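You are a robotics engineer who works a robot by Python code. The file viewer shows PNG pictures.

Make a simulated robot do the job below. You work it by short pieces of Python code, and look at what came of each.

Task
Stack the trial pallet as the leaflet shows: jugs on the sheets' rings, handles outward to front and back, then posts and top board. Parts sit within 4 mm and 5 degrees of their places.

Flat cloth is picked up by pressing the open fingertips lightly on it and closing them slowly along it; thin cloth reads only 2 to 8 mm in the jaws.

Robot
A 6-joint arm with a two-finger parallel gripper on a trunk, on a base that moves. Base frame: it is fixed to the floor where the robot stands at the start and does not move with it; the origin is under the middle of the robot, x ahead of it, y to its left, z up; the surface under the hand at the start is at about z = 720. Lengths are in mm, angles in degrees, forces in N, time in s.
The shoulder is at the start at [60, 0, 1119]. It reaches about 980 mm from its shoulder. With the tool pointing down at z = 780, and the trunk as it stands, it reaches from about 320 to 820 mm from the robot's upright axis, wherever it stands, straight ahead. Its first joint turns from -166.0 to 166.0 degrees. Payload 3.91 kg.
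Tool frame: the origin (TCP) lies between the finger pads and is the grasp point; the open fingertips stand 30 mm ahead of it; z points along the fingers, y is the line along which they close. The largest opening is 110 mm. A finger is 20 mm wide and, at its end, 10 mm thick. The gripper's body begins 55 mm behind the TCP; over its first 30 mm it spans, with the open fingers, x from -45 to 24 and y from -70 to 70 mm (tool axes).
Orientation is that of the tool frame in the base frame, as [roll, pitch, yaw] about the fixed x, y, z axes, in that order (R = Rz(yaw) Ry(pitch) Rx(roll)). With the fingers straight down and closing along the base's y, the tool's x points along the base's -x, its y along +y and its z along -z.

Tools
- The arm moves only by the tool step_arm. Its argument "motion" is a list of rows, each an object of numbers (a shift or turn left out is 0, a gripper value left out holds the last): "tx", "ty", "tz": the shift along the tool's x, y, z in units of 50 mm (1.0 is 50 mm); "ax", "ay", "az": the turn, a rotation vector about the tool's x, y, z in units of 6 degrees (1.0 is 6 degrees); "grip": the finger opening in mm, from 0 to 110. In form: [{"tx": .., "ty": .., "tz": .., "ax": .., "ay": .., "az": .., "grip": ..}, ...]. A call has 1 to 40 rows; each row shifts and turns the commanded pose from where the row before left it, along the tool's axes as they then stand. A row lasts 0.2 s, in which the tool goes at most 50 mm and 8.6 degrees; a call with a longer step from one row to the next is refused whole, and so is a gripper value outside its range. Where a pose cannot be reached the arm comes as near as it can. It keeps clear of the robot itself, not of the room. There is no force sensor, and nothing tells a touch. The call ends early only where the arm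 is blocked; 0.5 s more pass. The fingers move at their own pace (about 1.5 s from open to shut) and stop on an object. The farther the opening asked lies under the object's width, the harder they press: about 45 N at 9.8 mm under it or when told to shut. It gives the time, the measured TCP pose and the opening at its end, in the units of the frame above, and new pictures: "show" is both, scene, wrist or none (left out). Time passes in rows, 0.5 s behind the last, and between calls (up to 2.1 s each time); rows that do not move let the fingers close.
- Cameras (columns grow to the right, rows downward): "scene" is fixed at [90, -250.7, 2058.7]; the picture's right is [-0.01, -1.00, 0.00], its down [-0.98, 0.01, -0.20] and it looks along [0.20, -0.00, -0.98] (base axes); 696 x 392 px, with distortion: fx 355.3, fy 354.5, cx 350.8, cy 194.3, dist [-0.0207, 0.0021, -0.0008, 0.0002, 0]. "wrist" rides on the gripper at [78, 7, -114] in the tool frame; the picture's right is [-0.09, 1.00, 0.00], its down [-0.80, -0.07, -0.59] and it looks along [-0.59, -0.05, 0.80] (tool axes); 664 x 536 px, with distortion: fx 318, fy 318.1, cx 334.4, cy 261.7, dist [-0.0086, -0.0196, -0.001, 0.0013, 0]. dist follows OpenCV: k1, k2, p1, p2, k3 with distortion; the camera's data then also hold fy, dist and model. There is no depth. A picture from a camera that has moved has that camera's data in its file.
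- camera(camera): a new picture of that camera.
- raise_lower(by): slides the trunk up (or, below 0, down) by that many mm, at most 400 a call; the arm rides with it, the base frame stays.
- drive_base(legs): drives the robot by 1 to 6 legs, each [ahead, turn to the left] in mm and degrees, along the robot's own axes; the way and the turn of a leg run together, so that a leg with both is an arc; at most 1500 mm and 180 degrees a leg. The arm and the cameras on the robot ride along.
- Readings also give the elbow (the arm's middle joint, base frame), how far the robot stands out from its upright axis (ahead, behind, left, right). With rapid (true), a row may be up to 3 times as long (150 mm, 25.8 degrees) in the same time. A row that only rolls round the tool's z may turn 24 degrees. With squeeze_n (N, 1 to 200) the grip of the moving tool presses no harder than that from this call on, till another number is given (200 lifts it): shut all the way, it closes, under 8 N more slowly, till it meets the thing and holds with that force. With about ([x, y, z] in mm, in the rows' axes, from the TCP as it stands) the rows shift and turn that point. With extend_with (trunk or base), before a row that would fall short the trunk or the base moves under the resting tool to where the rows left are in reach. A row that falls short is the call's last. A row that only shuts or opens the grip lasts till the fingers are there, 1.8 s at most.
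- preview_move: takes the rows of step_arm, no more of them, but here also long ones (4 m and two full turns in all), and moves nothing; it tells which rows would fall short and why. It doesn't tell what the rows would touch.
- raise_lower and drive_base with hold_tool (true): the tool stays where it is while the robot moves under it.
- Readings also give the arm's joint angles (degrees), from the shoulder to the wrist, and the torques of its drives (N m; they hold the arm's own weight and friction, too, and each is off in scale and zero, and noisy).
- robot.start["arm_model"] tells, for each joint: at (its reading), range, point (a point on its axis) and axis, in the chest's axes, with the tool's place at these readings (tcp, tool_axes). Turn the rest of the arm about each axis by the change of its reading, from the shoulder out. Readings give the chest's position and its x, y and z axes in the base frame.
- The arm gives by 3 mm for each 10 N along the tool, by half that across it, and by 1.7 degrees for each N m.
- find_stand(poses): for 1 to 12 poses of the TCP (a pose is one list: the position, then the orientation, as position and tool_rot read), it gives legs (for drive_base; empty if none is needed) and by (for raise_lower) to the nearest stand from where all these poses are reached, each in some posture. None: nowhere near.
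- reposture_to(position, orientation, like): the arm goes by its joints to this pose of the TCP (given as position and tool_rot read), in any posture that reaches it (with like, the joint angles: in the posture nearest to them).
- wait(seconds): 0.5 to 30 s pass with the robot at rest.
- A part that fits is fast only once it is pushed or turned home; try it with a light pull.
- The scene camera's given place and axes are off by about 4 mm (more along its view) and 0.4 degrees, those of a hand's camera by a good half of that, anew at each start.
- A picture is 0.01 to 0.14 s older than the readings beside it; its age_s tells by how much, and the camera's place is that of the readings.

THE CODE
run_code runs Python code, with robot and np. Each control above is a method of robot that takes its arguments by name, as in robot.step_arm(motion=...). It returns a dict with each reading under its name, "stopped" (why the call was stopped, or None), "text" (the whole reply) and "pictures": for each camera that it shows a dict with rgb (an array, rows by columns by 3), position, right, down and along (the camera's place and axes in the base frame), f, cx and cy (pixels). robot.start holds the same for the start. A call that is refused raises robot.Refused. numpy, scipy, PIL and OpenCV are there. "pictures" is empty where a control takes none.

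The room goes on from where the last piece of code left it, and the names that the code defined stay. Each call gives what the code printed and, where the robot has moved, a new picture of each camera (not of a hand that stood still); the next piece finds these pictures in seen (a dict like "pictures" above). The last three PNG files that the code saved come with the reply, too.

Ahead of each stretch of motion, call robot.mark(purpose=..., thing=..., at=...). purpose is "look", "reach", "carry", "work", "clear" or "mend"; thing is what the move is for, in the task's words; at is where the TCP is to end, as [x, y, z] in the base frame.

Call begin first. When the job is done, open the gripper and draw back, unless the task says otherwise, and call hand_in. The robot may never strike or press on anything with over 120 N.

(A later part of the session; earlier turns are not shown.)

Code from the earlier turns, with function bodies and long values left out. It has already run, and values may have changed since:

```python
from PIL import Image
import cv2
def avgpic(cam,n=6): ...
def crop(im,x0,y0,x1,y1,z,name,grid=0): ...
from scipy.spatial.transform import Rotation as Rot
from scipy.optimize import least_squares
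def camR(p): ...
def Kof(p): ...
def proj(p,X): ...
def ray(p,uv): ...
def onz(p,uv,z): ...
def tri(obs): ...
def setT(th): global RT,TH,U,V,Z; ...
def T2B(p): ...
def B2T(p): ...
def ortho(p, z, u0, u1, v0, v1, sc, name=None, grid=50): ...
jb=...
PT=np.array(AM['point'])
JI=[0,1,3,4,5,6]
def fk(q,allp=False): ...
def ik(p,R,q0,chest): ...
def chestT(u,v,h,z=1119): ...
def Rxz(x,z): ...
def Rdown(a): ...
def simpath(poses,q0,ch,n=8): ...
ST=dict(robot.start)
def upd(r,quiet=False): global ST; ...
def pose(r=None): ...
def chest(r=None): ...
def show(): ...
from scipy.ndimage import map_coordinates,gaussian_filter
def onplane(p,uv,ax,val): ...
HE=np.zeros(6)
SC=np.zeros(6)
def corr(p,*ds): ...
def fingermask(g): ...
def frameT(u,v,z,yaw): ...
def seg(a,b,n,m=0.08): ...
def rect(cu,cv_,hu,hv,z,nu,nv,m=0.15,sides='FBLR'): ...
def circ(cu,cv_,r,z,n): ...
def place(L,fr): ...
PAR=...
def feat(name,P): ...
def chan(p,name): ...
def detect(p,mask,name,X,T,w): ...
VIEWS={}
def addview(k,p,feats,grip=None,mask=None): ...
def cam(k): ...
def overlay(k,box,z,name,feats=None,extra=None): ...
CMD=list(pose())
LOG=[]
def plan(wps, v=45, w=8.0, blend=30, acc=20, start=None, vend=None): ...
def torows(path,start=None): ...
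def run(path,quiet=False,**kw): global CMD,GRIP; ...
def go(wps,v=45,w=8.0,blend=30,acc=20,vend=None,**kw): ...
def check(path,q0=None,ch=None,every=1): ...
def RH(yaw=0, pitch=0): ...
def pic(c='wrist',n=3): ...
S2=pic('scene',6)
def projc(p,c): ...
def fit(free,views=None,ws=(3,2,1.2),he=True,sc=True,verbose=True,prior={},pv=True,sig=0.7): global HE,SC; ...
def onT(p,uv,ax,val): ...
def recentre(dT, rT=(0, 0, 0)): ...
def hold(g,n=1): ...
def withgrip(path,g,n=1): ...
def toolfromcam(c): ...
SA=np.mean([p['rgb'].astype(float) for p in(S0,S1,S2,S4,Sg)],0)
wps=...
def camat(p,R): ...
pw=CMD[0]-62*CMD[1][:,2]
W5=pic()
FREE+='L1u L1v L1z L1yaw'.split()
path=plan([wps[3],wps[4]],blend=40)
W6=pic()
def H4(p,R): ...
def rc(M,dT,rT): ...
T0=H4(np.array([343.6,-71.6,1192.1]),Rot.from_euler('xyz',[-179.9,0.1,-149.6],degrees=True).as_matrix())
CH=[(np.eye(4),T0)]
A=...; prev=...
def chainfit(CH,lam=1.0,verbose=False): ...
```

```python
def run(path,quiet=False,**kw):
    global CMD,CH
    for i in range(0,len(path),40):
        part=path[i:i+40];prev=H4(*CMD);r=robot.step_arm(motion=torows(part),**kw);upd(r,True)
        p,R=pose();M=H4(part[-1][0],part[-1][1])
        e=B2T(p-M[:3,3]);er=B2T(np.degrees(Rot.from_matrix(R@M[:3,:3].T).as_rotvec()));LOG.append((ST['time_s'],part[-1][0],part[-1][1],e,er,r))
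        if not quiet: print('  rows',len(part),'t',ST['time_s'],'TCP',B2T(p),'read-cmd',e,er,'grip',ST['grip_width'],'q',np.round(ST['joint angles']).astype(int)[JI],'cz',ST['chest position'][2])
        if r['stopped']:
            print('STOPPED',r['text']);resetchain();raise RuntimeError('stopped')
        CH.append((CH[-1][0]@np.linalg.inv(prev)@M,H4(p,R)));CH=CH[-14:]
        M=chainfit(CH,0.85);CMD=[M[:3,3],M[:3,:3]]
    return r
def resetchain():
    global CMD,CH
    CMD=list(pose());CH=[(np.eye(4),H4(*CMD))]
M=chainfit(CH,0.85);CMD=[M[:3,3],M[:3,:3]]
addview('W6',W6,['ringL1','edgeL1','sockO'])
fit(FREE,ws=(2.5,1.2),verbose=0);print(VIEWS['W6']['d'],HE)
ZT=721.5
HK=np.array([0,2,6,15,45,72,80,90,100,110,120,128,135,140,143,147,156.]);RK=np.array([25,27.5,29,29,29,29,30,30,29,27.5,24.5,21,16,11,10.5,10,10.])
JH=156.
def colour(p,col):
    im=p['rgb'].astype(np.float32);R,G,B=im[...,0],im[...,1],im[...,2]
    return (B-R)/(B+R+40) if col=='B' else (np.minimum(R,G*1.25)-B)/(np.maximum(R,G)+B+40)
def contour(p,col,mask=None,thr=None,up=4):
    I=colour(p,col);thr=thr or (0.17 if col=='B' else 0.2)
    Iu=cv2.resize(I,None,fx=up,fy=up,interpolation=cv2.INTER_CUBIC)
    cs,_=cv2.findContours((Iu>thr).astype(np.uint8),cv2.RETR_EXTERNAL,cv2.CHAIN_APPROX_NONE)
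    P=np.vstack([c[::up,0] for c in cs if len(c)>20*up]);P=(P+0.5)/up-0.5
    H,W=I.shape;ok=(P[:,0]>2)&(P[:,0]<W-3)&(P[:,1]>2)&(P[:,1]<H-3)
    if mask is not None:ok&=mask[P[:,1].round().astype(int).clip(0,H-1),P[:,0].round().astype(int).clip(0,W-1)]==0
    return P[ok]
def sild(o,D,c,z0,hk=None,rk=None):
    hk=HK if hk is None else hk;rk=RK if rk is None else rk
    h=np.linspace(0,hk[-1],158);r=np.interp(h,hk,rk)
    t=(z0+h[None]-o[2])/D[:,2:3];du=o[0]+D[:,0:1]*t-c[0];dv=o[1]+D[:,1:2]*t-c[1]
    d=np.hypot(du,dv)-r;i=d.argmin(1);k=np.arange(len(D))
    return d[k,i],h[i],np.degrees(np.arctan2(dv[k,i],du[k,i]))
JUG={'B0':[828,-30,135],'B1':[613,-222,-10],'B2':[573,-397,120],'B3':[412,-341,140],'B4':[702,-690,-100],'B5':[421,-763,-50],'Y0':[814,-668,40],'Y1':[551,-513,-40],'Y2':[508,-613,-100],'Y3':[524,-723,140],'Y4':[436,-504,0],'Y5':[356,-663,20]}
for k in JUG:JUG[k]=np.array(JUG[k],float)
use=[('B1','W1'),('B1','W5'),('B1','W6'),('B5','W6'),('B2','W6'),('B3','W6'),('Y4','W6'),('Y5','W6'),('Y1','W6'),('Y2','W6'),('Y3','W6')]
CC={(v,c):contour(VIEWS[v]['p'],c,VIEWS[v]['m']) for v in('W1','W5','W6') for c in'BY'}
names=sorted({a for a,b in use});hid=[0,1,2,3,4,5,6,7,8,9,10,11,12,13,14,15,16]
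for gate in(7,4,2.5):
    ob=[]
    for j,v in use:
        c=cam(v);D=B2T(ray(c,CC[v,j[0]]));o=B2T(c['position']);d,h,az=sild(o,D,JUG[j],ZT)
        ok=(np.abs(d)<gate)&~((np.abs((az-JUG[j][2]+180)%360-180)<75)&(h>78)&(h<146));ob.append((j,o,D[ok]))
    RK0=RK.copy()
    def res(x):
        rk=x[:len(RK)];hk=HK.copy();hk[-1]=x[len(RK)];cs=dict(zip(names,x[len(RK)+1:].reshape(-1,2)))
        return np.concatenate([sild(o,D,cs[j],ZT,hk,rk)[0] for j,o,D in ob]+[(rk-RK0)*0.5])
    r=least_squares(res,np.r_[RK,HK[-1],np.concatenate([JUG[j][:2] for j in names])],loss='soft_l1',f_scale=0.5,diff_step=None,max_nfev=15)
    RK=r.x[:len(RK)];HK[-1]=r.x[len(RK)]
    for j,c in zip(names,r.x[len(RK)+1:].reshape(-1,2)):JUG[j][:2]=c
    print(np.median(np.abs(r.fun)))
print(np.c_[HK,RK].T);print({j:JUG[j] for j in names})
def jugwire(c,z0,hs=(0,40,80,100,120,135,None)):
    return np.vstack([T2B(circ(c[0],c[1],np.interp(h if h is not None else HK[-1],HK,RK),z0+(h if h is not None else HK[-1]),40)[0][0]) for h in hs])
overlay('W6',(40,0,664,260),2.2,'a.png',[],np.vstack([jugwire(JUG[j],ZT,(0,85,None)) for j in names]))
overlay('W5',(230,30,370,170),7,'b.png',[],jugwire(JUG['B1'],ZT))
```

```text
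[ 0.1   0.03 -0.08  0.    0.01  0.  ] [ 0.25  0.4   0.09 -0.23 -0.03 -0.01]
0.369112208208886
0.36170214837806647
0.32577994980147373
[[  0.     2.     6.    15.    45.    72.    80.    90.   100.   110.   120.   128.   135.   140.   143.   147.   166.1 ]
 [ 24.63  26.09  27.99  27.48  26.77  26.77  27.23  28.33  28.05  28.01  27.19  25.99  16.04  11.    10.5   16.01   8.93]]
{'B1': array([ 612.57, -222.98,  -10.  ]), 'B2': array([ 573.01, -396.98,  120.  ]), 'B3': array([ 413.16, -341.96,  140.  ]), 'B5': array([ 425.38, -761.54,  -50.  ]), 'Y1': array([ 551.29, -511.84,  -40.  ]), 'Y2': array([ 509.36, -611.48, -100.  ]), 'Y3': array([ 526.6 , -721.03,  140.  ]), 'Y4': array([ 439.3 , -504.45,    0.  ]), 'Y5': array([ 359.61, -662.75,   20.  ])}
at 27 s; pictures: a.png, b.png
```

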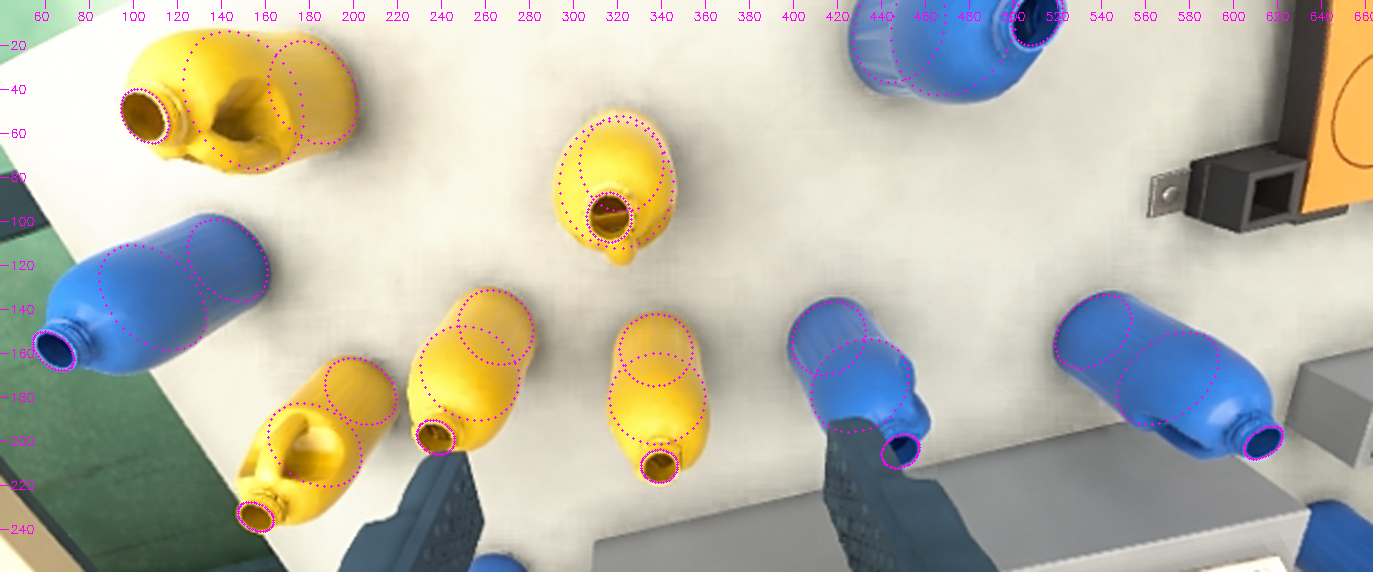

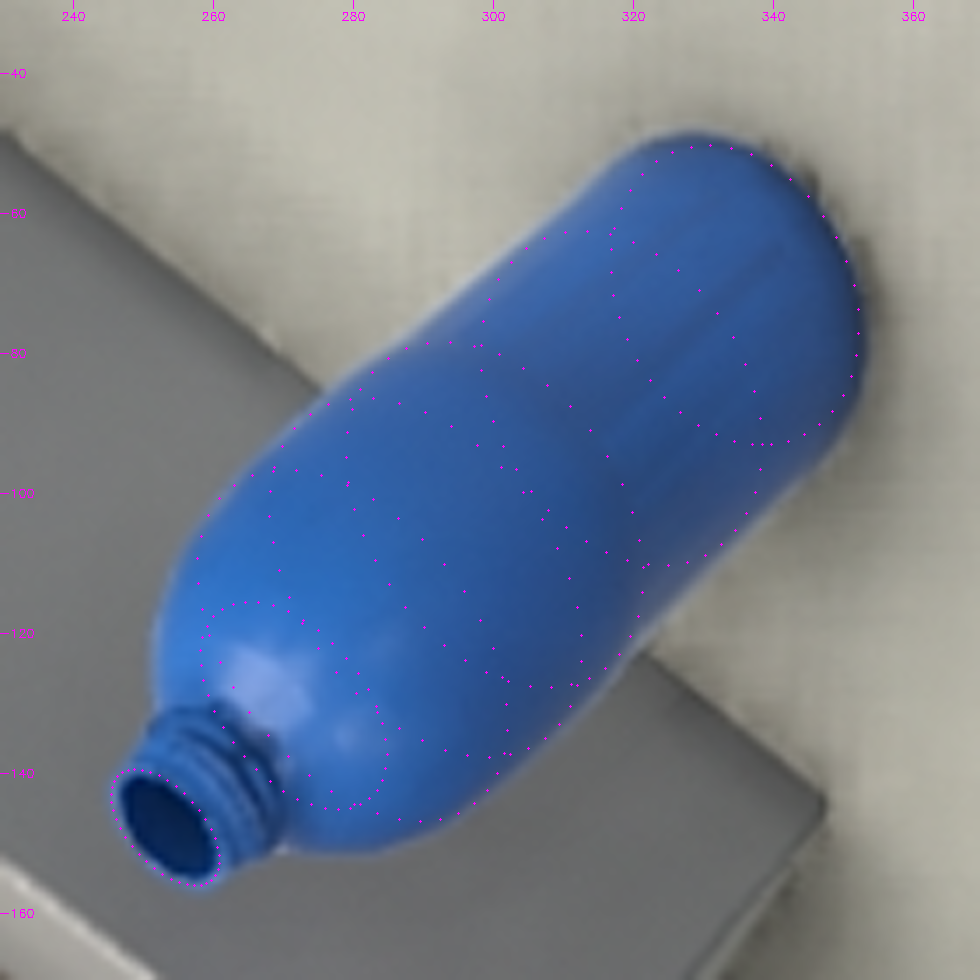

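```python
HK=np.array([0,2,6,15,45,72,80,90,100,110,120,128,135,142,148,152,156,166.]);RK=np.array([24.6,26.2,28,27.5,26.8,26.8,27.3,28.3,28.1,28,27.2,25.7,23.5,19.5,14.5,11,10.3,9.2])
for gate in(3,2):
    ob=[]
    for j,v in use:
        c=cam(v);D=B2T(ray(c,CC[v,j[0]]));o=B2T(c['position']);d,h,az=sild(o,D,JUG[j],ZT)
        ok=(np.abs(d)<gate)&~((np.abs((az-JUG[j][2]+180)%360-180)<75)&(h>78)&(h<158));ob.append((j,o,D[ok]))
    RK0=RK.copy()
    r=least_squares(res,np.r_[RK,HK[-1],np.concatenate([JUG[j][:2] for j in names])],loss='soft_l1',f_scale=0.5,max_nfev=15)
    RK=r.x[:len(RK)];HK[-1]=r.x[len(RK)]
    for j,c in zip(names,r.x[len(RK)+1:].reshape(-1,2)):JUG[j][:2]=c
    print(np.median(np.abs(r.fun)))
print(np.c_[HK,RK].T)
# other jugs and check from the scene camera
cs=corr(S2,SC);SAp=dict(cs);SAp['rgb']=SA.round().astype(np.uint8)
for k,(b,t) in jb.items():print(k,JUG[k][:2],B2T(onz(cs,t,ZT+164))[:2])
def handlecurve(c,z0,phi):
    rh=np.array([(11,151),(16,148),(20,142),(23,133),(24.3,122),(24.5,110),(24,98)]);a=np.radians(phi)
    return T2B(np.c_[c[0]+rh[:,0]*np.cos(a),c[1]+rh[:,0]*np.sin(a),z0+rh[:,1]])
c=cam('W6')
for j,uv in dict(Y4=(321.5,114),Y5=(143,71),Y3=(163,203),B2=(457,190),B1=(578,203)).items():
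    best=[]
    for ph in range(-180,180,2):
        hc=handlecurve(JUG[j],ZT,ph)[2:6];hc=np.vstack([np.linspace(a,b,8) for a,b in zip(hc[:-1],hc[1:])]);best.append((np.linalg.norm(proj(c,hc)-uv,axis=1).min(),ph))
    print(j,[(round(a,1),b) for a,b in sorted(best)[:6]])
# top views of each jug from the scene camera, at shoulder height
tiles=[]
for k in JUG:
    p=B2T(onz(cs,jb[k][1],ZT+164));o=ortho(SAp,ZT+135,p[0]-55,p[0]+55,p[1]-55,p[1]+55,3);cv2.putText(o,k,(5,20),0,0.7,(255,0,255),2);cv2.circle(o,(165,165),72,(255,0,255),1);tiles.append(o)
Image.fromarray(np.vstack([np.hstack(tiles[i:i+4]) for i in(0,4,8)])).save('a.png')
```

```text
0.29694026002958296
0.2738440728485614
[[  0.     2.     6.    15.    45.    72.    80.    90.   100.   110.   120.   128.   135.   142.   148.   152.   156.   165.52]
 [ 24.6   26.06  27.94  27.48  26.8   26.65  27.44  28.22  28.14  27.93  27.22  25.81  23.3   19.89  15.44  11.    11.45   9.49]]
B0 [828. -30.] [826.86 -31.63]
B1 [ 612.58 -222.97] [ 614.32 -223.29]
B2 [ 572.95 -397.03] [ 575.67 -397.95]
B3 [ 413.27 -342.06] [ 414.92 -343.27]
B4 [ 702. -690.] [ 704.83 -690.05]
B5 [ 425.42 -761.38] [ 424.61 -763.4 ]
Y0 [ 814. -668.] [ 815.4 -667.8]
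Y1 [ 551.26 -511.78] [ 553.42 -513.61]
Y2 [ 509.38 -611.42] [ 511.27 -614.43]
Y3 [ 526.61 -720.87] [ 527.25 -723.63]
Y4 [ 439.15 -504.38] [ 439.58 -506.61]
Y5 [ 359.62 -662.61] [ 359.13 -667.26]
Y4 [(np.float64(0.1), -10), (np.float64(0.7), -8), (np.float64(0.9), -12), (np.float64(1.4), -6), (np.float64(1.7), -14), (np.float64(2.2), -4)]
Y5 [(np.float64(0.1), 22), (np.float64(0.7), 20), (np.float64(0.8), 24), (np.float64(1.2), 18), (np.float64(1.5), 26), (np.float64(1.8), 16)]
Y3 [(np.float64(0.2), 162), (np.float64(0.5), 164), (np.float64(0.9), 160), (np.float64(1.0), 166), (np.float64(1.5), 168), (np.float64(1.5), 158)]
B2 [(np.float64(0.3), 66), (np.float64(0.5), 68), (np.float64(0.8), 64), (np.float64(1.0), 70), (np.float64(1.4), 62), (np.float64(1.5), 72)]
B1 [(np.float64(0.1), -22), (np.float64(0.3), -50), (np.float64(0.3), -24), (np.float64(0.4), -52), (np.float64(0.4), -48), (np.float64(0.4), -18)]
Traceback (most recent call last):
  File "code27", line 30, in <module>
    Image.fromarray(np.vstack([np.hstack(tiles[i:i+4]) for i in(0,4,8)])).save('a.png')
                    ~~~~~~~~~^^^^^^^^^^^^^^^^^^^^^^^^^^^^^^^^^^^^^^^^^^^
ValueError: all the input array dimensions except for the concatenation axis must match exactly, but along dimension 1, the array at index 0 has size 1320 and the array at index 2 has size 1319
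at 27 s; pictures: none, as the robot has not moved
```

```python
tiles=[t[:329,:329] for t in tiles]
Image.fromarray(np.vstack([np.hstack(tiles[i:i+4]) for i in(0,4,8)])).save('a.png')
for j,ph in dict(Y4=-10,Y5=22,Y3=162,B2=100,B1=-22).items():JUG[j][2]=ph
overlay('W6',(40,0,360,260),4,'b.png',[],np.vstack([handlecurve(JUG[j],ZT,JUG[j][2]) for j in names]))
overlay('W6',(380,0,664,260),4,'c.png',[],np.vstack([handlecurve(JUG[j],ZT,JUG[j][2]) for j in names]))
```

```text
at 27 s; pictures: a.png, b.png, c.png
```

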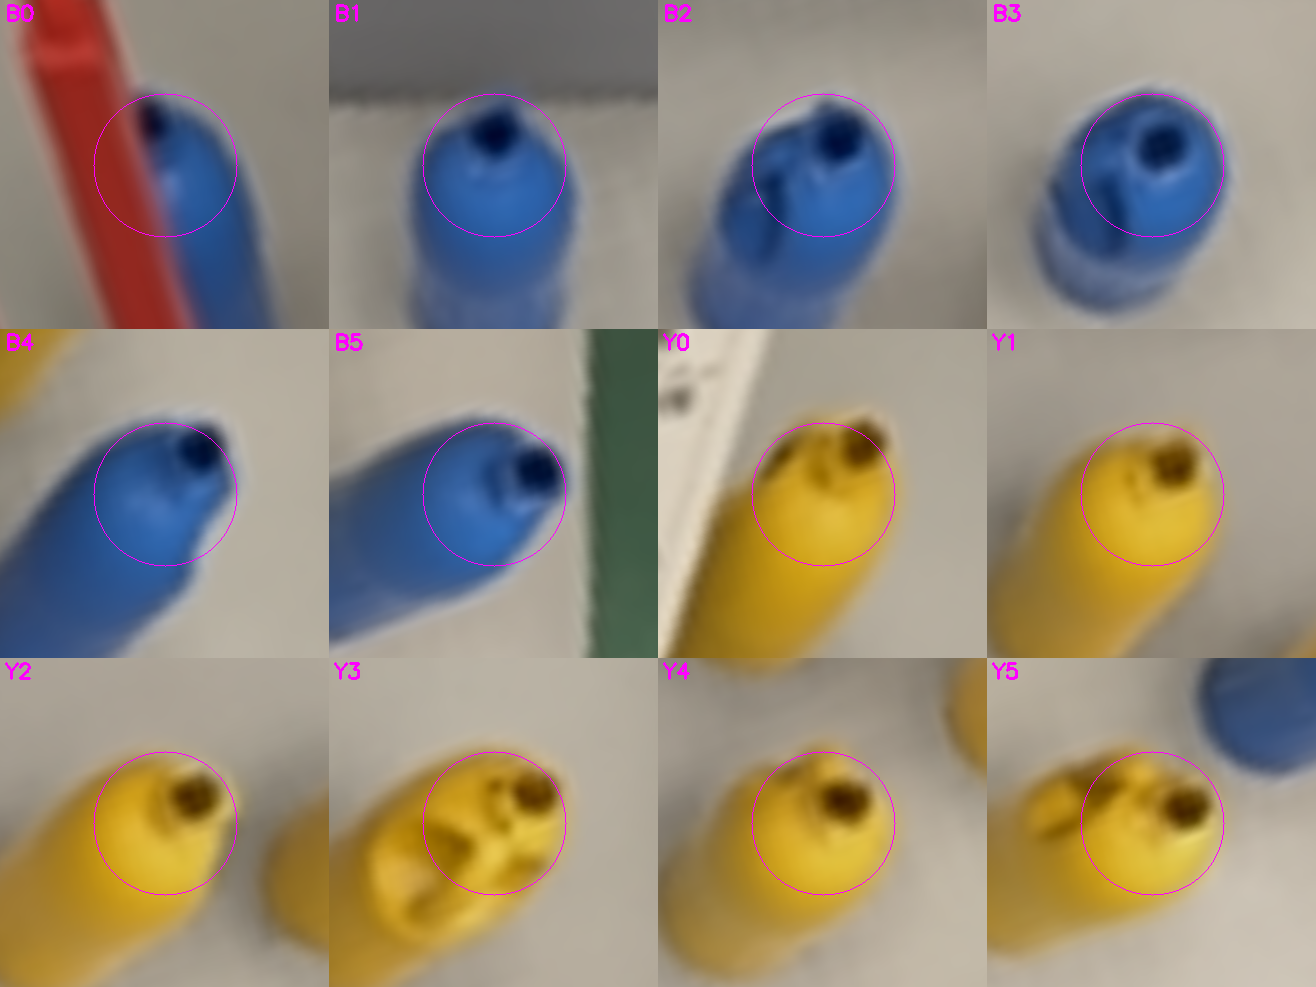

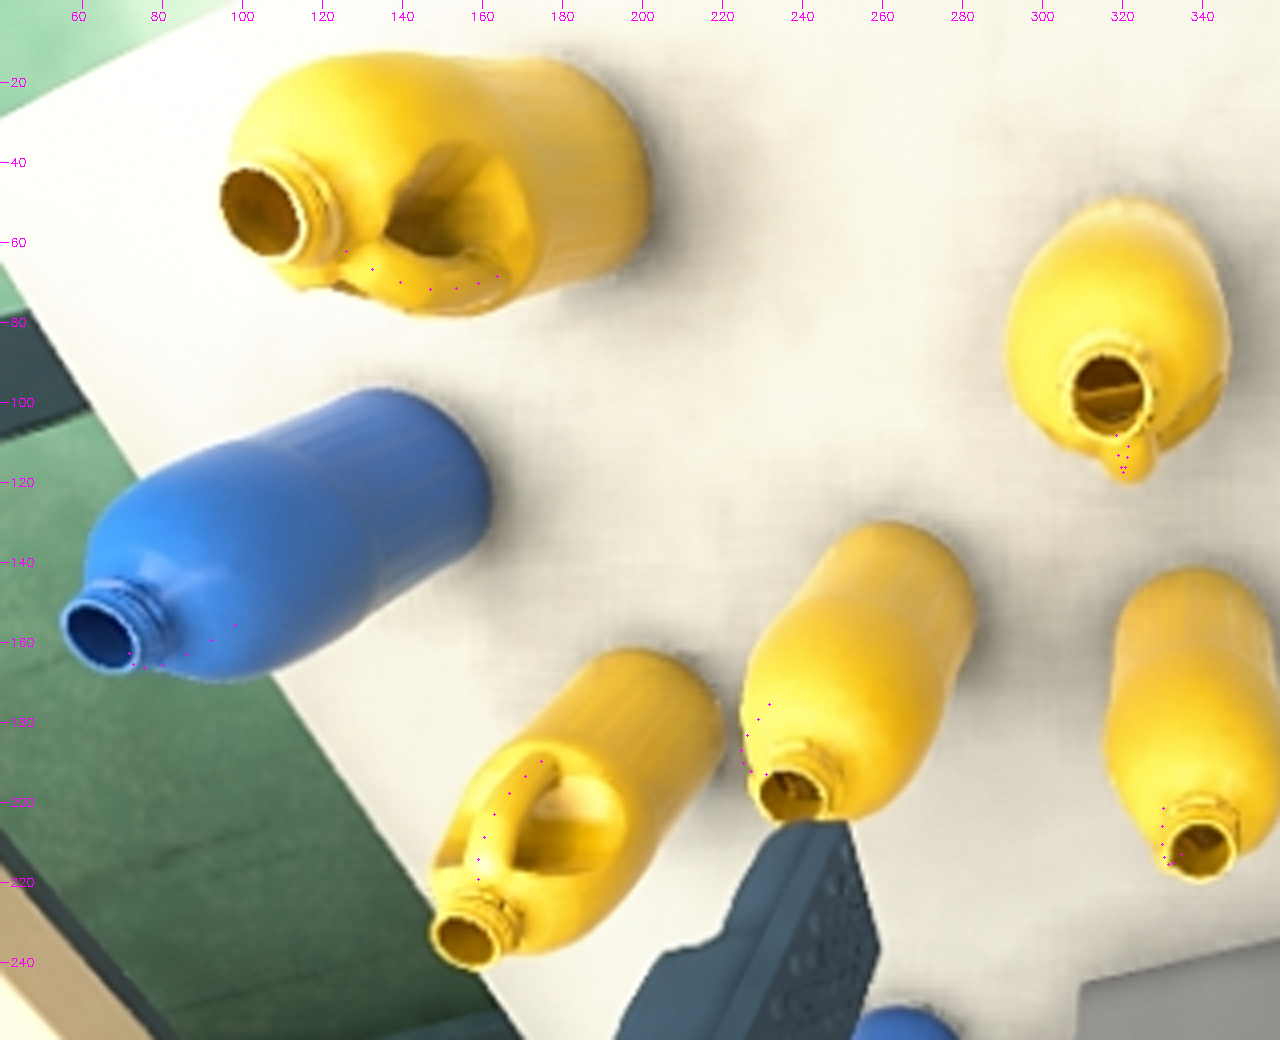

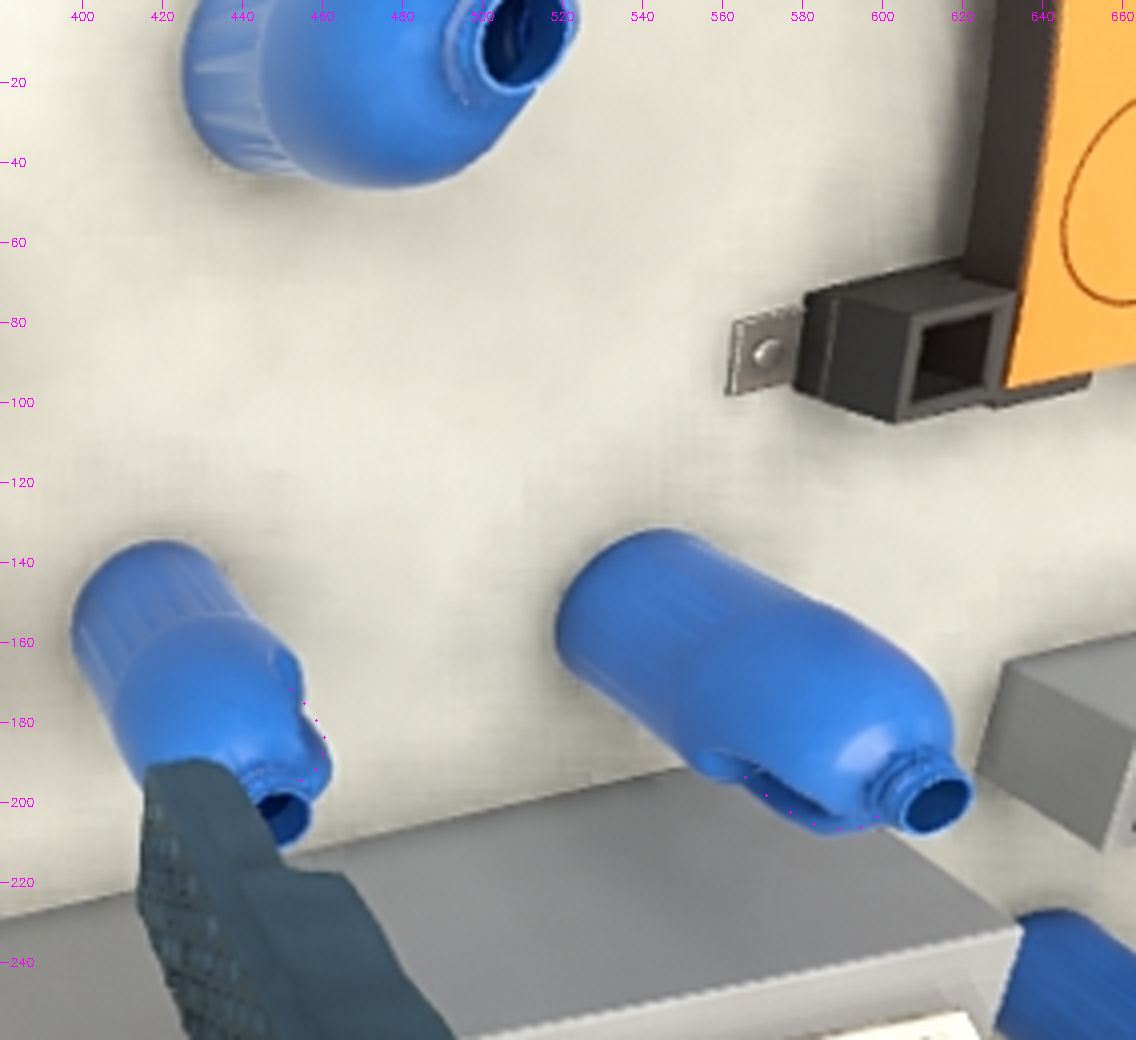

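```python
for j,ph in dict(B2=72,Y1=-35,Y2=-80,B3=95,B4=-100,B5=-70,Y0=20,B0=130).items():JUG[j][2]=ph
JUG['B0'][:2]=(825.5,-30);JUG['B4'][:2]=(703.5,-688);JUG['Y0'][:2]=(814,-666)
JH=165.5;HG=120.
def camdir(R=None):
    x=B2T((CMD[1] if R is None else R)[:,0]);return np.degrees(np.arctan2(x[1],x[0]))
def shoulderT():
    cp,cR=chest();return B2T(cp+cR@PT[1])
def j7of(p,a):
    s_=shoulderT();return (np.degrees(np.arctan2(p[1]-s_[1],p[0]-s_[0]))-a+180+180)%360-180
def downpath(pts,a1,grip=None,f0=0.0,f1=1.0,**kw):
    # tool down along table-frame points; the roll goes the way that joint 7 allows, spread over the share f0..f1 of the way
    P=np.array([B2T(CMD[0])]+[np.array(p,float) for p in pts]);s_=shoulderT()
    arm=np.degrees(np.unwrap(np.arctan2(P[:,1]-s_[1],P[:,0]-s_[0])));a0=camdir()
    j0=j7of(P[0],a0);j1=j7of(P[-1],a1);da=(arm[-1]-arm[0])-(j1-j0)
    S=np.r_[0,np.cumsum(np.linalg.norm(np.diff(P,axis=0),axis=1))];S/=S[-1]
    ss=np.unique(np.round(np.r_[S[1:],np.linspace(f0,f1,7)],5));ss=ss[ss>0]
    wps=[(T2B([np.interp(x,S,P[:,k]) for k in range(3)]),Rdown(a0+da*np.clip((x-f0)/(f1-f0),0,1)),grip) for x in ss]
    return plan(wps,**kw)
j='Y5';c=JUG[j]
robot.mark(purpose='reach',thing='yellow jug',at=T2B([c[0],c[1],ZT+HG]).tolist())
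path=downpath([(c[0]+10,c[1]+15,975),(c[0],c[1],ZT+JH+45)],c[2],80)
assert check(path)[0]
run(path)
Wh=pic()
crop(Wh,200,60,470,310,4,'a.png',20)
```

```text
check True rows 21 min [ 78.  12. 121.  -0.  28. -15.] max [104.  30. 124.   0.  48. 105.] end [104.  30. 122.  -0.  28. 105.] maxstep [2. 2. 1. 0. 2. 7.] 0.0
  rows 21 t 31.5 TCP [ 359.51 -661.46  933.6 ] read-cmd [-0.11  1.15  1.6 ] [-0.19 -0.07 -0.1 ] grip 79.7 q [104  30 122   0  28 105] cz 1118.6
at 32 s; pictures: scene, wrist, a.png
```

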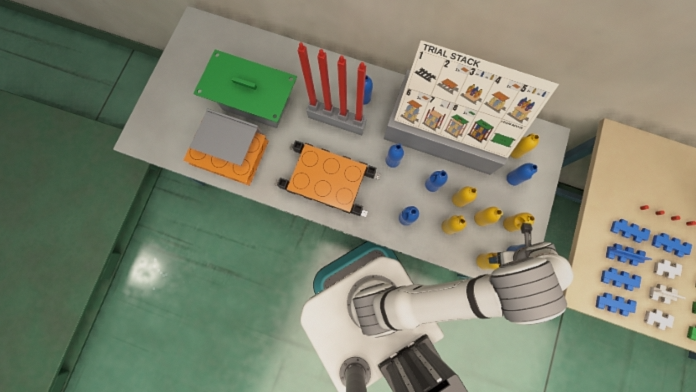

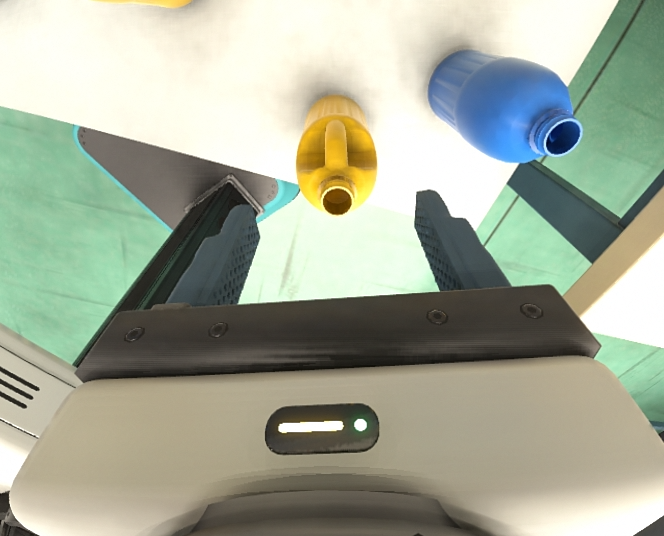

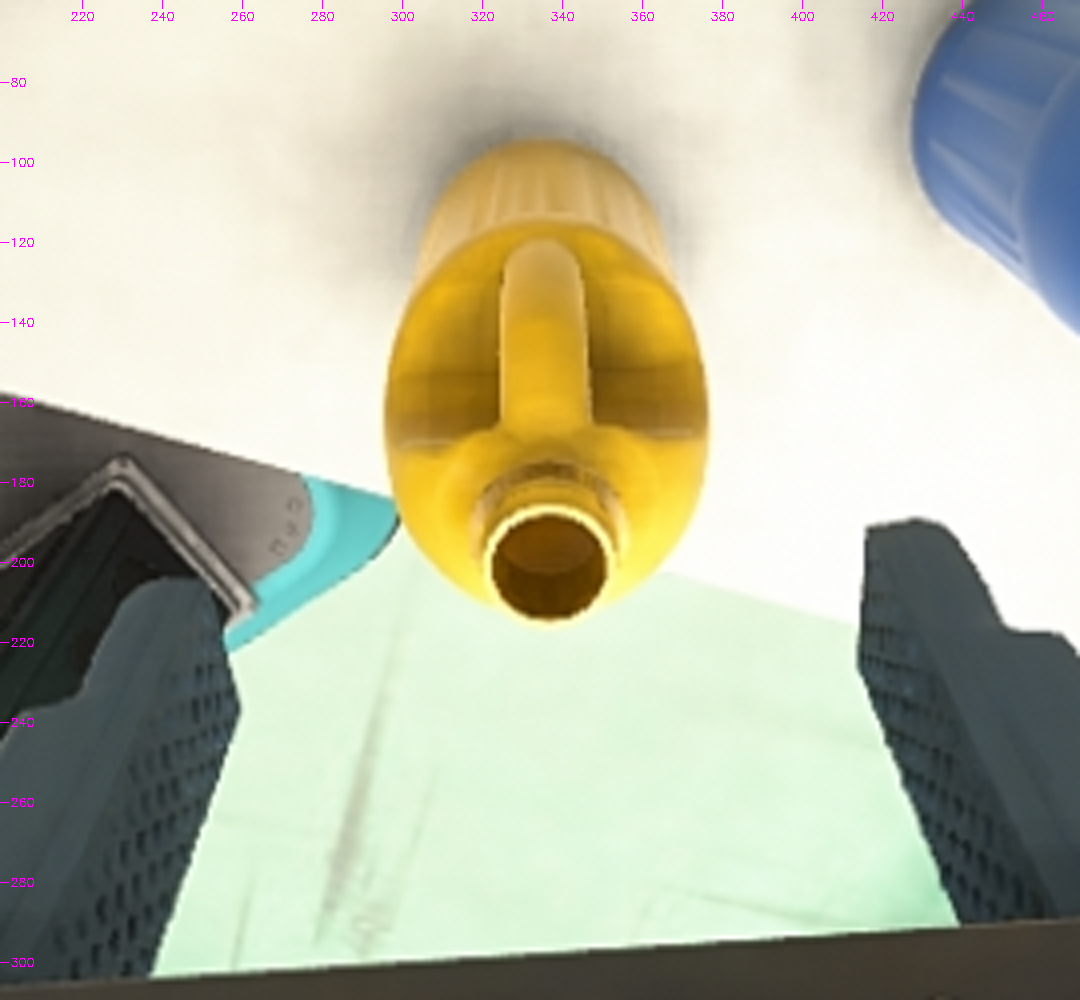

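```python
def handcam(p,pose_=None):
    q=camat(*(pose_ or CMD));q['rgb']=p['rgb'];return q
def fitsil(c,col,c0,z0,mask,phi=None,fitz=False,gates=(6,3,1.5)):
    P=contour(c,col,mask);D=B2T(ray(c,P));o=B2T(c['position']);x=np.r_[c0[:2],z0]
    for g in gates:
        d,h,az=sild(o,D,x[:2],x[2]);ok=np.abs(d)<g
        if phi is not None:ok&=~((np.abs((az-phi+180)%360-180)<70)&(h>80)&(h<158))
        r=least_squares(lambda x:np.r_[sild(o,D[ok],x[:2],x[2])[0],(x[2]-z0)*(0.3 if fitz else 100)],x,loss='soft_l1',f_scale=0.3);x=r.x
    return x,int(ok.sum()),float(np.median(np.abs(r.fun)))
HC=np.array([(21,140.5),(23,133),(24.3,122),(24.5,110),(24.2,102)])
def fithandle(c,x,phi0,name=None,span=30):
    rh=np.vstack([np.linspace(a,b,6,endpoint=False) for a,b in zip(HC[:-1],HC[1:])]);im=c['rgb'].astype(float)
    def strip(ph,ys,rh=rh):
        a=np.radians(ph);e=np.array([np.cos(a),np.sin(a),0]);n=np.array([-e[1],e[0],0])
        X=np.array([x[0],x[1],x[2]])+rh[:,0,None,None]*e+rh[:,1,None,None]*Z+ys[None,:,None]*n
        uv=proj(c,T2B(X));return np.stack([map_coordinates(im[...,k],[uv[...,1],uv[...,0]],order=1,mode='nearest') for k in range(3)],-1)
    phs=np.arange(phi0-span,phi0+span+.01,0.25);wsd=np.arange(5.4,6.9,0.2);sc=np.zeros((len(phs),len(wsd)))
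    for i,ph in enumerate(phs):
        ys=np.concatenate([-wsd-0.5,-wsd+0.5,wsd-0.5,wsd+0.5]);s_=strip(ph,ys).reshape(len(rh),4,len(wsd),3)
        g1=np.linalg.norm(s_[:,0]-s_[:,1],axis=-1);g2=np.linalg.norm(s_[:,2]-s_[:,3],axis=-1)
        sc[i]=np.sqrt(np.sqrt(g1).mean(0)*np.sqrt(g2).mean(0))
    sc=gaussian_filter(sc,(2,0.5));i,k=np.unravel_index(sc.argmax(),sc.shape);ph=phs[i]
    if name:
        # view on the vertical plane through the jug's axis and on the handle
        rr=np.vstack([np.linspace(a,b,60,endpoint=False) for a,b in zip(np.r_[[[0,166.],[9,158],[16,149]],HC],np.r_[[[9,158],[16,149]],HC,[[27,85]]])])
        s_=strip(ph,np.arange(-36,36.01,0.1),rr).astype(np.uint8).copy()
        for y in(-wsd[k],0,wsd[k],-28.2,28.2):s_[::4,int(round((y+36)*10))]=(255,0,255)
        Image.fromarray(s_).save(name)
    return ph,wsd[k],sc.max()
def measjug(p,j,z0=None,name='a.png',pose_=None,c0=None,phi0=None,span=30):
    c=handcam(p,pose_);m=fingermask(ST['grip_width']);z0=ZT if z0 is None else z0
    c0=JUG[j][:2] if c0 is None else c0;phi0=JUG[j][2] if phi0 is None else phi0
    x,n,e=fitsil(c,j[0],c0,z0,m,phi0);xz,_,ez=fitsil(c,j[0],x[:2],z0,m,phi0,True,(2,1.5))
    ph,w,s_=fithandle(c,x,phi0,name,span)
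    print(j,'centre',x,n,round(e,2),'free z',xz,round(ez,2),'phi',ph,'w',round(w,1),'score',round(s_,1))
    return x,ph
x,ph=measjug(Wh,'Y5')
overlay(handcam(Wh),(270,80,400,230),7,'b.png',[],np.vstack([jugwire(x,ZT,(6,90,128,None)),handlecurve(x,ZT,ph)]))
print(fitsil(handcam(Wh),'B',JUG['B5'],ZT,fingermask(80),-70,True))
```

```text
Y5 centre [ 359.85 -663.59  721.5 ] 263 0.28 free z [ 359.6  -663.7   720.61] 0.34 phi 18.0 w 6.4 score 8.8
(array([ 424.9 , -761.6 ,  717.87]), 210, 0.33140190322600205)
at 32 s; pictures: a.png, b.png
```

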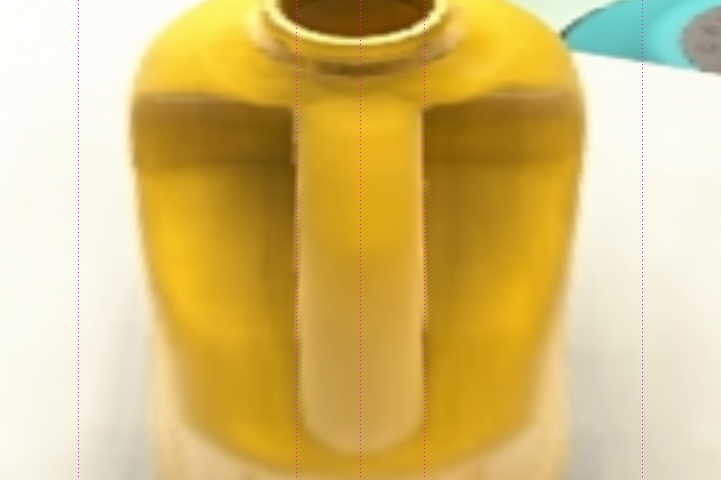

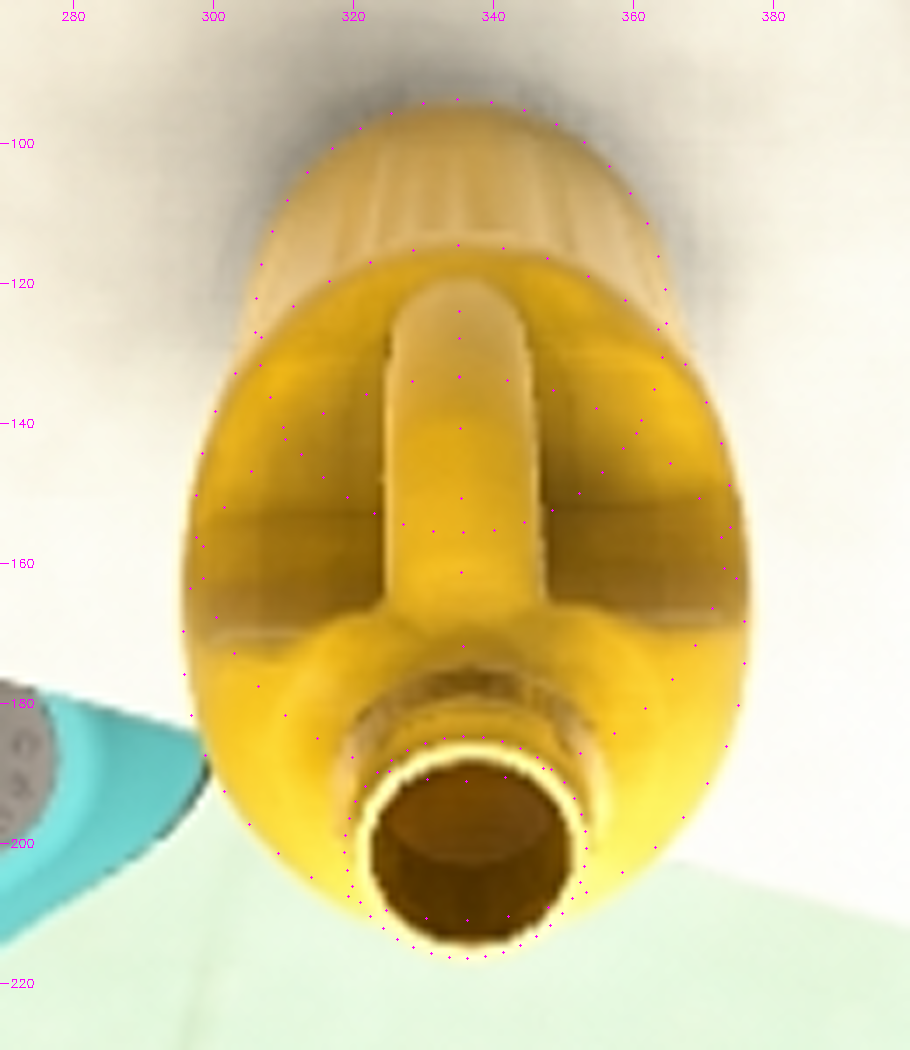

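```python
JUG['Y5']=np.r_[x[:2],ph]
def grab(j,z0=None,hg=HG):
    z0=ZT if z0 is None else z0;c=JUG[j];R=Rdown(c[2])
    path=plan([(T2B([c[0],c[1],z0+JH+25]),R),(T2B([c[0],c[1],z0+hg]),R)],v=30,acc=12,blend=8)
    run(withgrip(path,0),squeeze_n=20)
grab('Y5')
Wi=pic()
x,ph=measjug(Wi,'Y5')
overlay(handcam(Wi),(230,80,440,310),5,'b.png',[],np.vstack([jugwire(x,ZT,(6,90,128,None)),handlecurve(x,ZT,ph)]))
print(B2T(CMD[0]),camdir())
```

```text
rows 7 t 35.2 TCP [ 360.21 -664.5   842.1 ] read-cmd [ 0.36 -0.92  0.6 ] [ 0.03 -0.1  -0.  ] grip 54.0 q [104  42 121   0  17 108] cz 1118.6
Y5 centre [ 359.57 -663.86  721.5 ] 176 0.27 free z [ 359.16 -664.01  719.3 ] 0.17 phi 17.5 w 6.2 score 9.8
[ 359.99 -663.77  841.69] 18.007447237549798
at 35 s; pictures: scene, wrist, a.png, b.png
```

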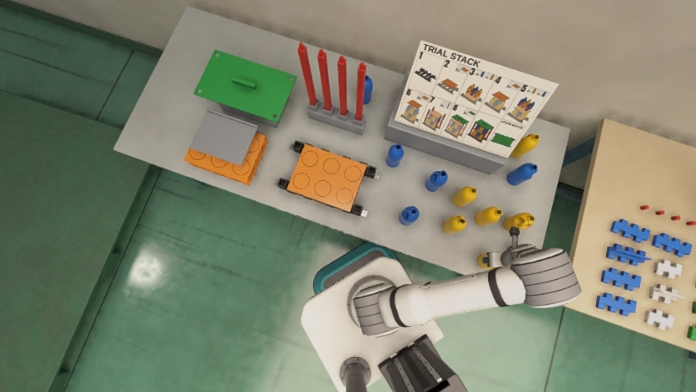

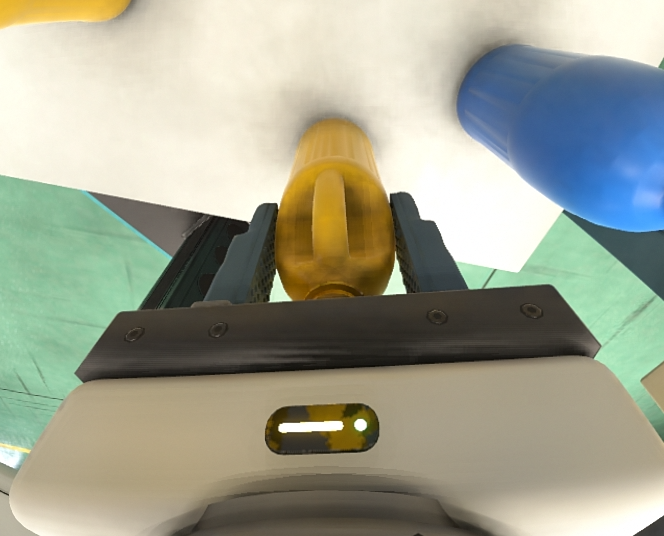

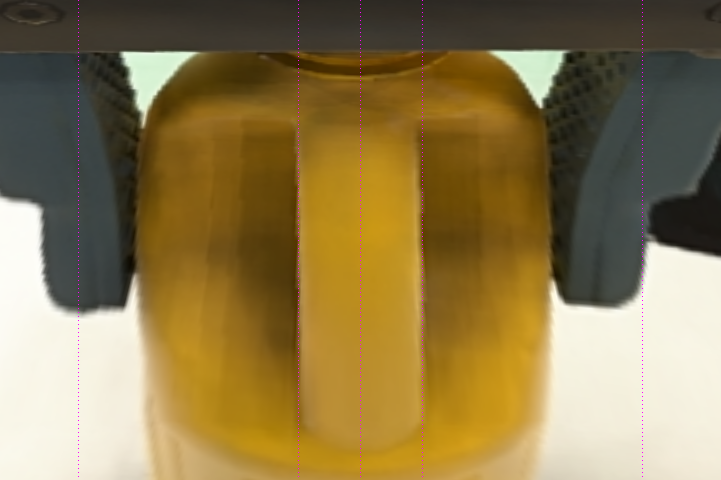

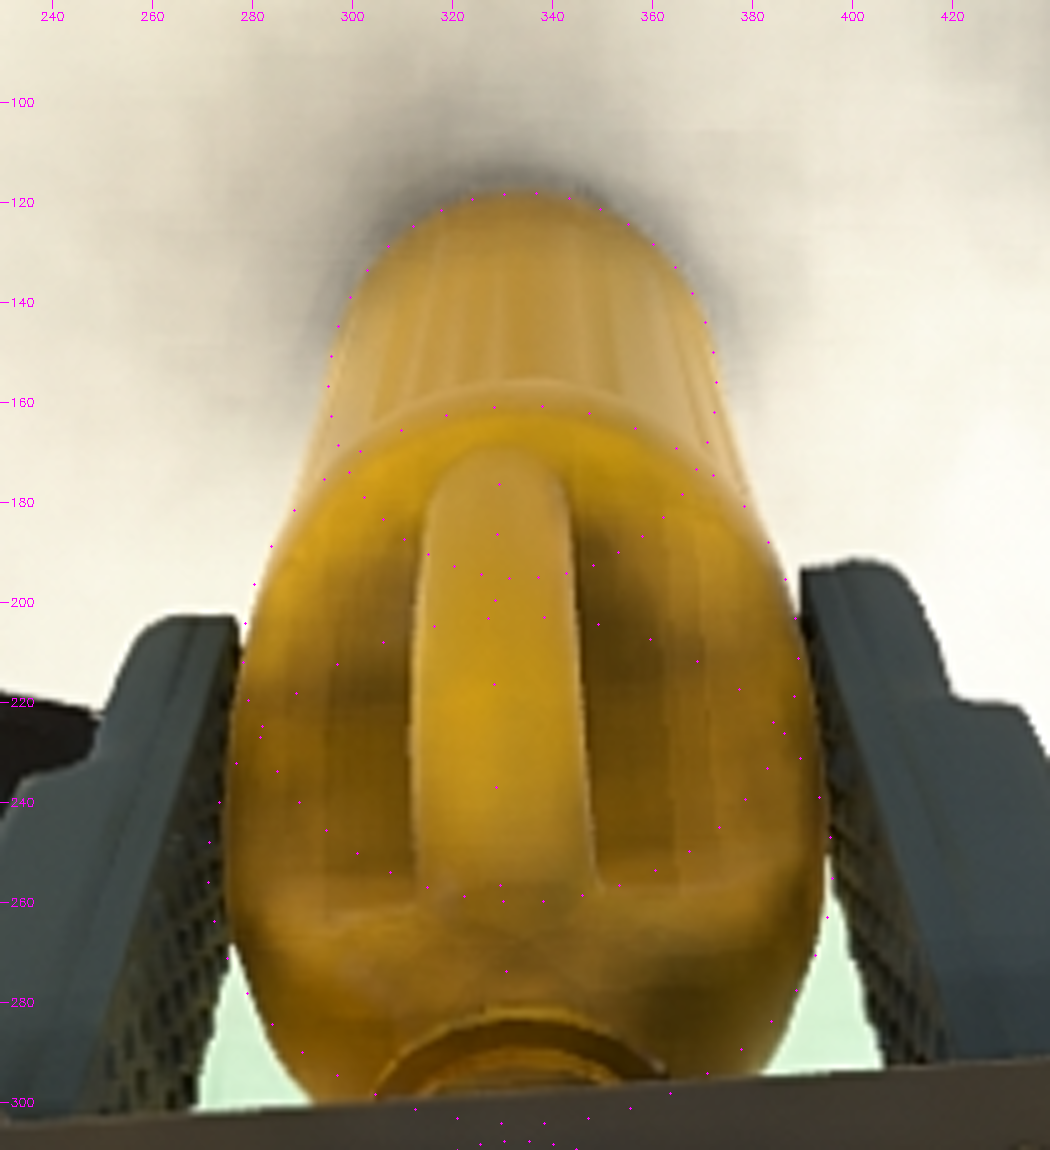

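```python
JZ={k:ZT for k in JUG}
BOX=dict(table=([283,-857,680],[985,845,ZT]),pallet=([352,-176,700],[555,155,766]),stand=([684,-610,700],[990,-160,836]),rack=([665,-76,700],[725,155,812]),
 board=([556,210,700],[750,542,900]),sheets=([323,249,700],[530,499,870]))
for i,v in enumerate((129.3,69.2,9.3,-50.6)):BOX['post%d'%(i+1)]=([684,v-10,750],[706,v+10,1187])
def sdbox(P,lo,hi):
    q=np.maximum(np.array(lo)-P,P-np.array(hi));return np.linalg.norm(np.maximum(q,0),axis=1)+np.minimum(q.max(1),0)
def sdjug(P,c,z0):
    r=np.hypot(P[:,0]-c[0],P[:,1]-c[1]);h=P[:,2]-z0
    hh=np.linspace(0,JH,24);rr=np.where(hh<140,28.3,np.interp(hh,[140,155,166],[27,14,10]))
    return np.hypot(np.maximum(r[:,None]-rr,0),np.maximum(np.abs(h[:,None]-hh)-3.6*(hh<JH-1),0)).min(1)
def sdleaf(P):
    a=np.array([724,835.]);b=np.array([896,1080.]);q=P[:,[0,2]];t=np.clip((q-a)@(b-a)/((b-a)@(b-a)),0,1);d=np.linalg.norm(q-(a+t[:,None]*(b-a)),axis=1)
    return np.hypot(d,np.maximum(np.maximum(P[:,1]+172,-617-P[:,1]),0))
def boxpts(lo,hi,st=10):
    g=np.stack(np.meshgrid(*[np.linspace(a,b,max(2,int((b-a)/st)+1)) for a,b in zip(lo,hi)],indexing='ij'),-1).reshape(-1,3)
    return g[(np.isclose(g,lo)|np.isclose(g,hi)).any(1)]
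def toolpts(g):
    return dict(fing=np.vstack([boxpts([-10,s_*g/2 if s_>0 else -g/2-t,z0],[10,g/2+t if s_>0 else -g/2,z1],8) for s_ in(1,-1) for t,z0,z1 in((10,2,30),(15,-62,2))]),
      body=boxpts([-45,-57,-115],[24,57,-55]),cam=boxpts([30,-15,-140],[100,28,-98]))
def jugpts(hg=HG):
    a=np.arange(16)*np.pi/8;return np.vstack([np.c_[28.3*np.cos(a),28.3*np.sin(a),np.full(16,hg-h)] for h in(0,30,60,90,120)])
def clear(path,g,held=None,skip=(),arm=True,top=4):
    tp=toolpts(g);best={};q=np.array(ST['joint angles'],float);ch=chest()
    if held is not None:tp['held']=held
    pr=CMD;pp=[]
    for p,R,gg in path:
        pp+=[((p+pr[0])/2,Rot.from_matrix([R,pr[1]]).mean().as_matrix()),(p,R)];pr=(p,R)
    for i,(p,R) in enumerate(pp):
        parts={k:(B2T(v@R.T+p),0) for k,v in tp.items()}
        if arm:
            q,e=ik(p,R,q,ch);_,_,pts=fk(q,True);pts=[B2T(ch[0]+ch[1]@a) for a in pts]
            parts['fore']=(np.linspace(pts[2],pts[4],25),42);parts['wrist']=(np.linspace(pts[4],B2T(p-115*R[:,2]),6),48);parts['upper']=(np.linspace(pts[1],pts[2],20),60)
        for k,(P,rad) in parts.items():
            ds={b:sdbox(P,*BOX[b]).min() for b in BOX if b not in skip};ds['leaf']=sdleaf(P).min()
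            for j in JUG:
                if j not in skip and np.hypot(*(P[:,:2]-JUG[j][:2]).T).min()<160:ds[j]=sdjug(P,JUG[j],JZ[j]).min()
            for b,d in ds.items():
                if (k,b) not in best or d-rad<best[k,b][0]:best[k,b]=(d-rad,i/2+0.5)
    o=sorted((round(float(d),1),k,b,i) for (k,b),(d,i) in best.items())
    print('clear',o[:top]);return o
def ringT(L,a,b):
    fr=frameT(PAR[L+'u'],PAR[L+'v'],PAR[L+'z'],PAR[L+'yaw']);f2=frameT(PAR['pu'],PAR['pv'],PAR[L+'z'],PAR['pyaw']);d=np.array([a*46,b*86,0.])
    return B2T(fr[0]+fr[1]@d),B2T(f2[0]+f2[1]@d)
def inhand(x,ph,z0):
    return dict(off=CMD[1].T@(T2B([x[0],x[1],z0])-CMD[0]),dphi=(ph-camdir()+180)%360-180)
def target(L,a,b,IH):
    r1,r2=ringT(L,a,b);r=(r1+r2)/2;ang=(0 if a>0 else 180)+(PAR[L+'yaw']+PAR['pyaw'])/2-IH['dphi']
    return B2T(T2B(r)-Rdown(ang)@IH['off']),ang
IH=inhand(x,ph,ZT);print(IH)
tg,ang=target('L1',-1,1,IH);print(tg,ang)
robot.mark(purpose='carry',thing='yellow jug',at=T2B(tg).tolist())
p0=B2T(CMD[0])
path=downpath([(p0[0],p0[1],930),(p0[0]+20,p0[1]+30,1035),(440,-310,1040),(tg[0],tg[1]-40,985),(tg[0],tg[1],tg[2]+45),(tg[0],tg[1],tg[2]+9)],ang,None,0.1,0.85,acc=14)
check(path);clear(path,54,jugpts(),skip=('Y5','table'))
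```

```text
{'off': array([ -0.45,  -0.08, 120.19]), 'dphi': np.float64(-0.5074472375497976)}
[406.07  74.97 888.75] 180.70886255593564
check True rows 29 min [ -0.   6. 112.  -0.  18.  45.] max [104.  41. 136.  -0.  41. 109.] end [ -0.  39. 112.  -0.  29.  50.] maxstep [6. 5. 4. 0. 5. 6.] 0.0
clear [(11.7, 'held', 'pallet', 29.0), (29.9, 'held', 'Y4', 10.0), (31.7, 'held', 'B3', 15.5), (46.1, 'fing', 'B5', 0.5)]
at 35 s; pictures: none, as the robot has not moved
```

```python
run(path)
Wp=pic()
def ringfit(p,L):
    # the sheet's pose as seen from the hand's believed pose
    VIEWS['tmp']=dict(p=corr(handcam(p),-HE),w=True,f=['ringhd'],m=fingermask(ST['grip_width']),d=np.zeros(6))
    for k in('pit','rol'):PAR.pop('hd'+k,None)
    for k in('u','v','z','yaw'):PAR['hd'+k]=PAR[L+k]
    m=VIEWS['tmp']['m'];c=handcam(p)
    for j in JUG:
        if JZ[j]>ZT+10 or j==HELD:
            X=jugwire(JUG[j],JZ[j],(0,40,90,110,130)) if j!=HELD else jugpts()@CMD[1].T+CMD[0]
            uv=proj(c,X)
            if np.abs(uv).max()<3000:cv2.fillConvexPoly(m,cv2.convexHull(uv.astype(np.int32)),1)
    fit('hdu hdv hdz hdyaw'.split(),['tmp'],ws=(4,2,1.2),he=False,sc=False,pv=False);del VIEWS['tmp']
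HELD='Y5'
ringfit(Wp,'L1')
xb=B2T(CMD[0]+CMD[1]@IH['off']);print('bottom',xb,'ring',ringT('hd',-1,1))
print(fithandle(handcam(Wp),xb,180,'a.png'))
overlay(handcam(Wp),(130,40,540,310),3.3,'b.png',['ringhd'],jugwire(xb,xb[2],(6,90)))
```

```text
rows 29 t 41.4 TCP [406.69  76.02 898.4 ] read-cmd [0.62 1.05 0.65] [ 0.2   0.2  -0.11] grip 54.0 q [  0  39 112   0  29  50] cz 1118.6
hdu=453.85(0.13) hdv=-10.80(0.17) hdz=768.40(0.30) hdyaw=0.18(0.07)
[('tmp', 'ringhd', 83, 0.07)]
bottom [406.63  75.12 777.75] ring (array([407.58,  75.05, 768.4 ]), array([406.49,  75.02, 768.4 ]))
(np.float64(180.5), np.float64(5.800000000000001), np.float64(6.257661738184134))
at 41 s; pictures: scene, wrist, a.png, b.png
```

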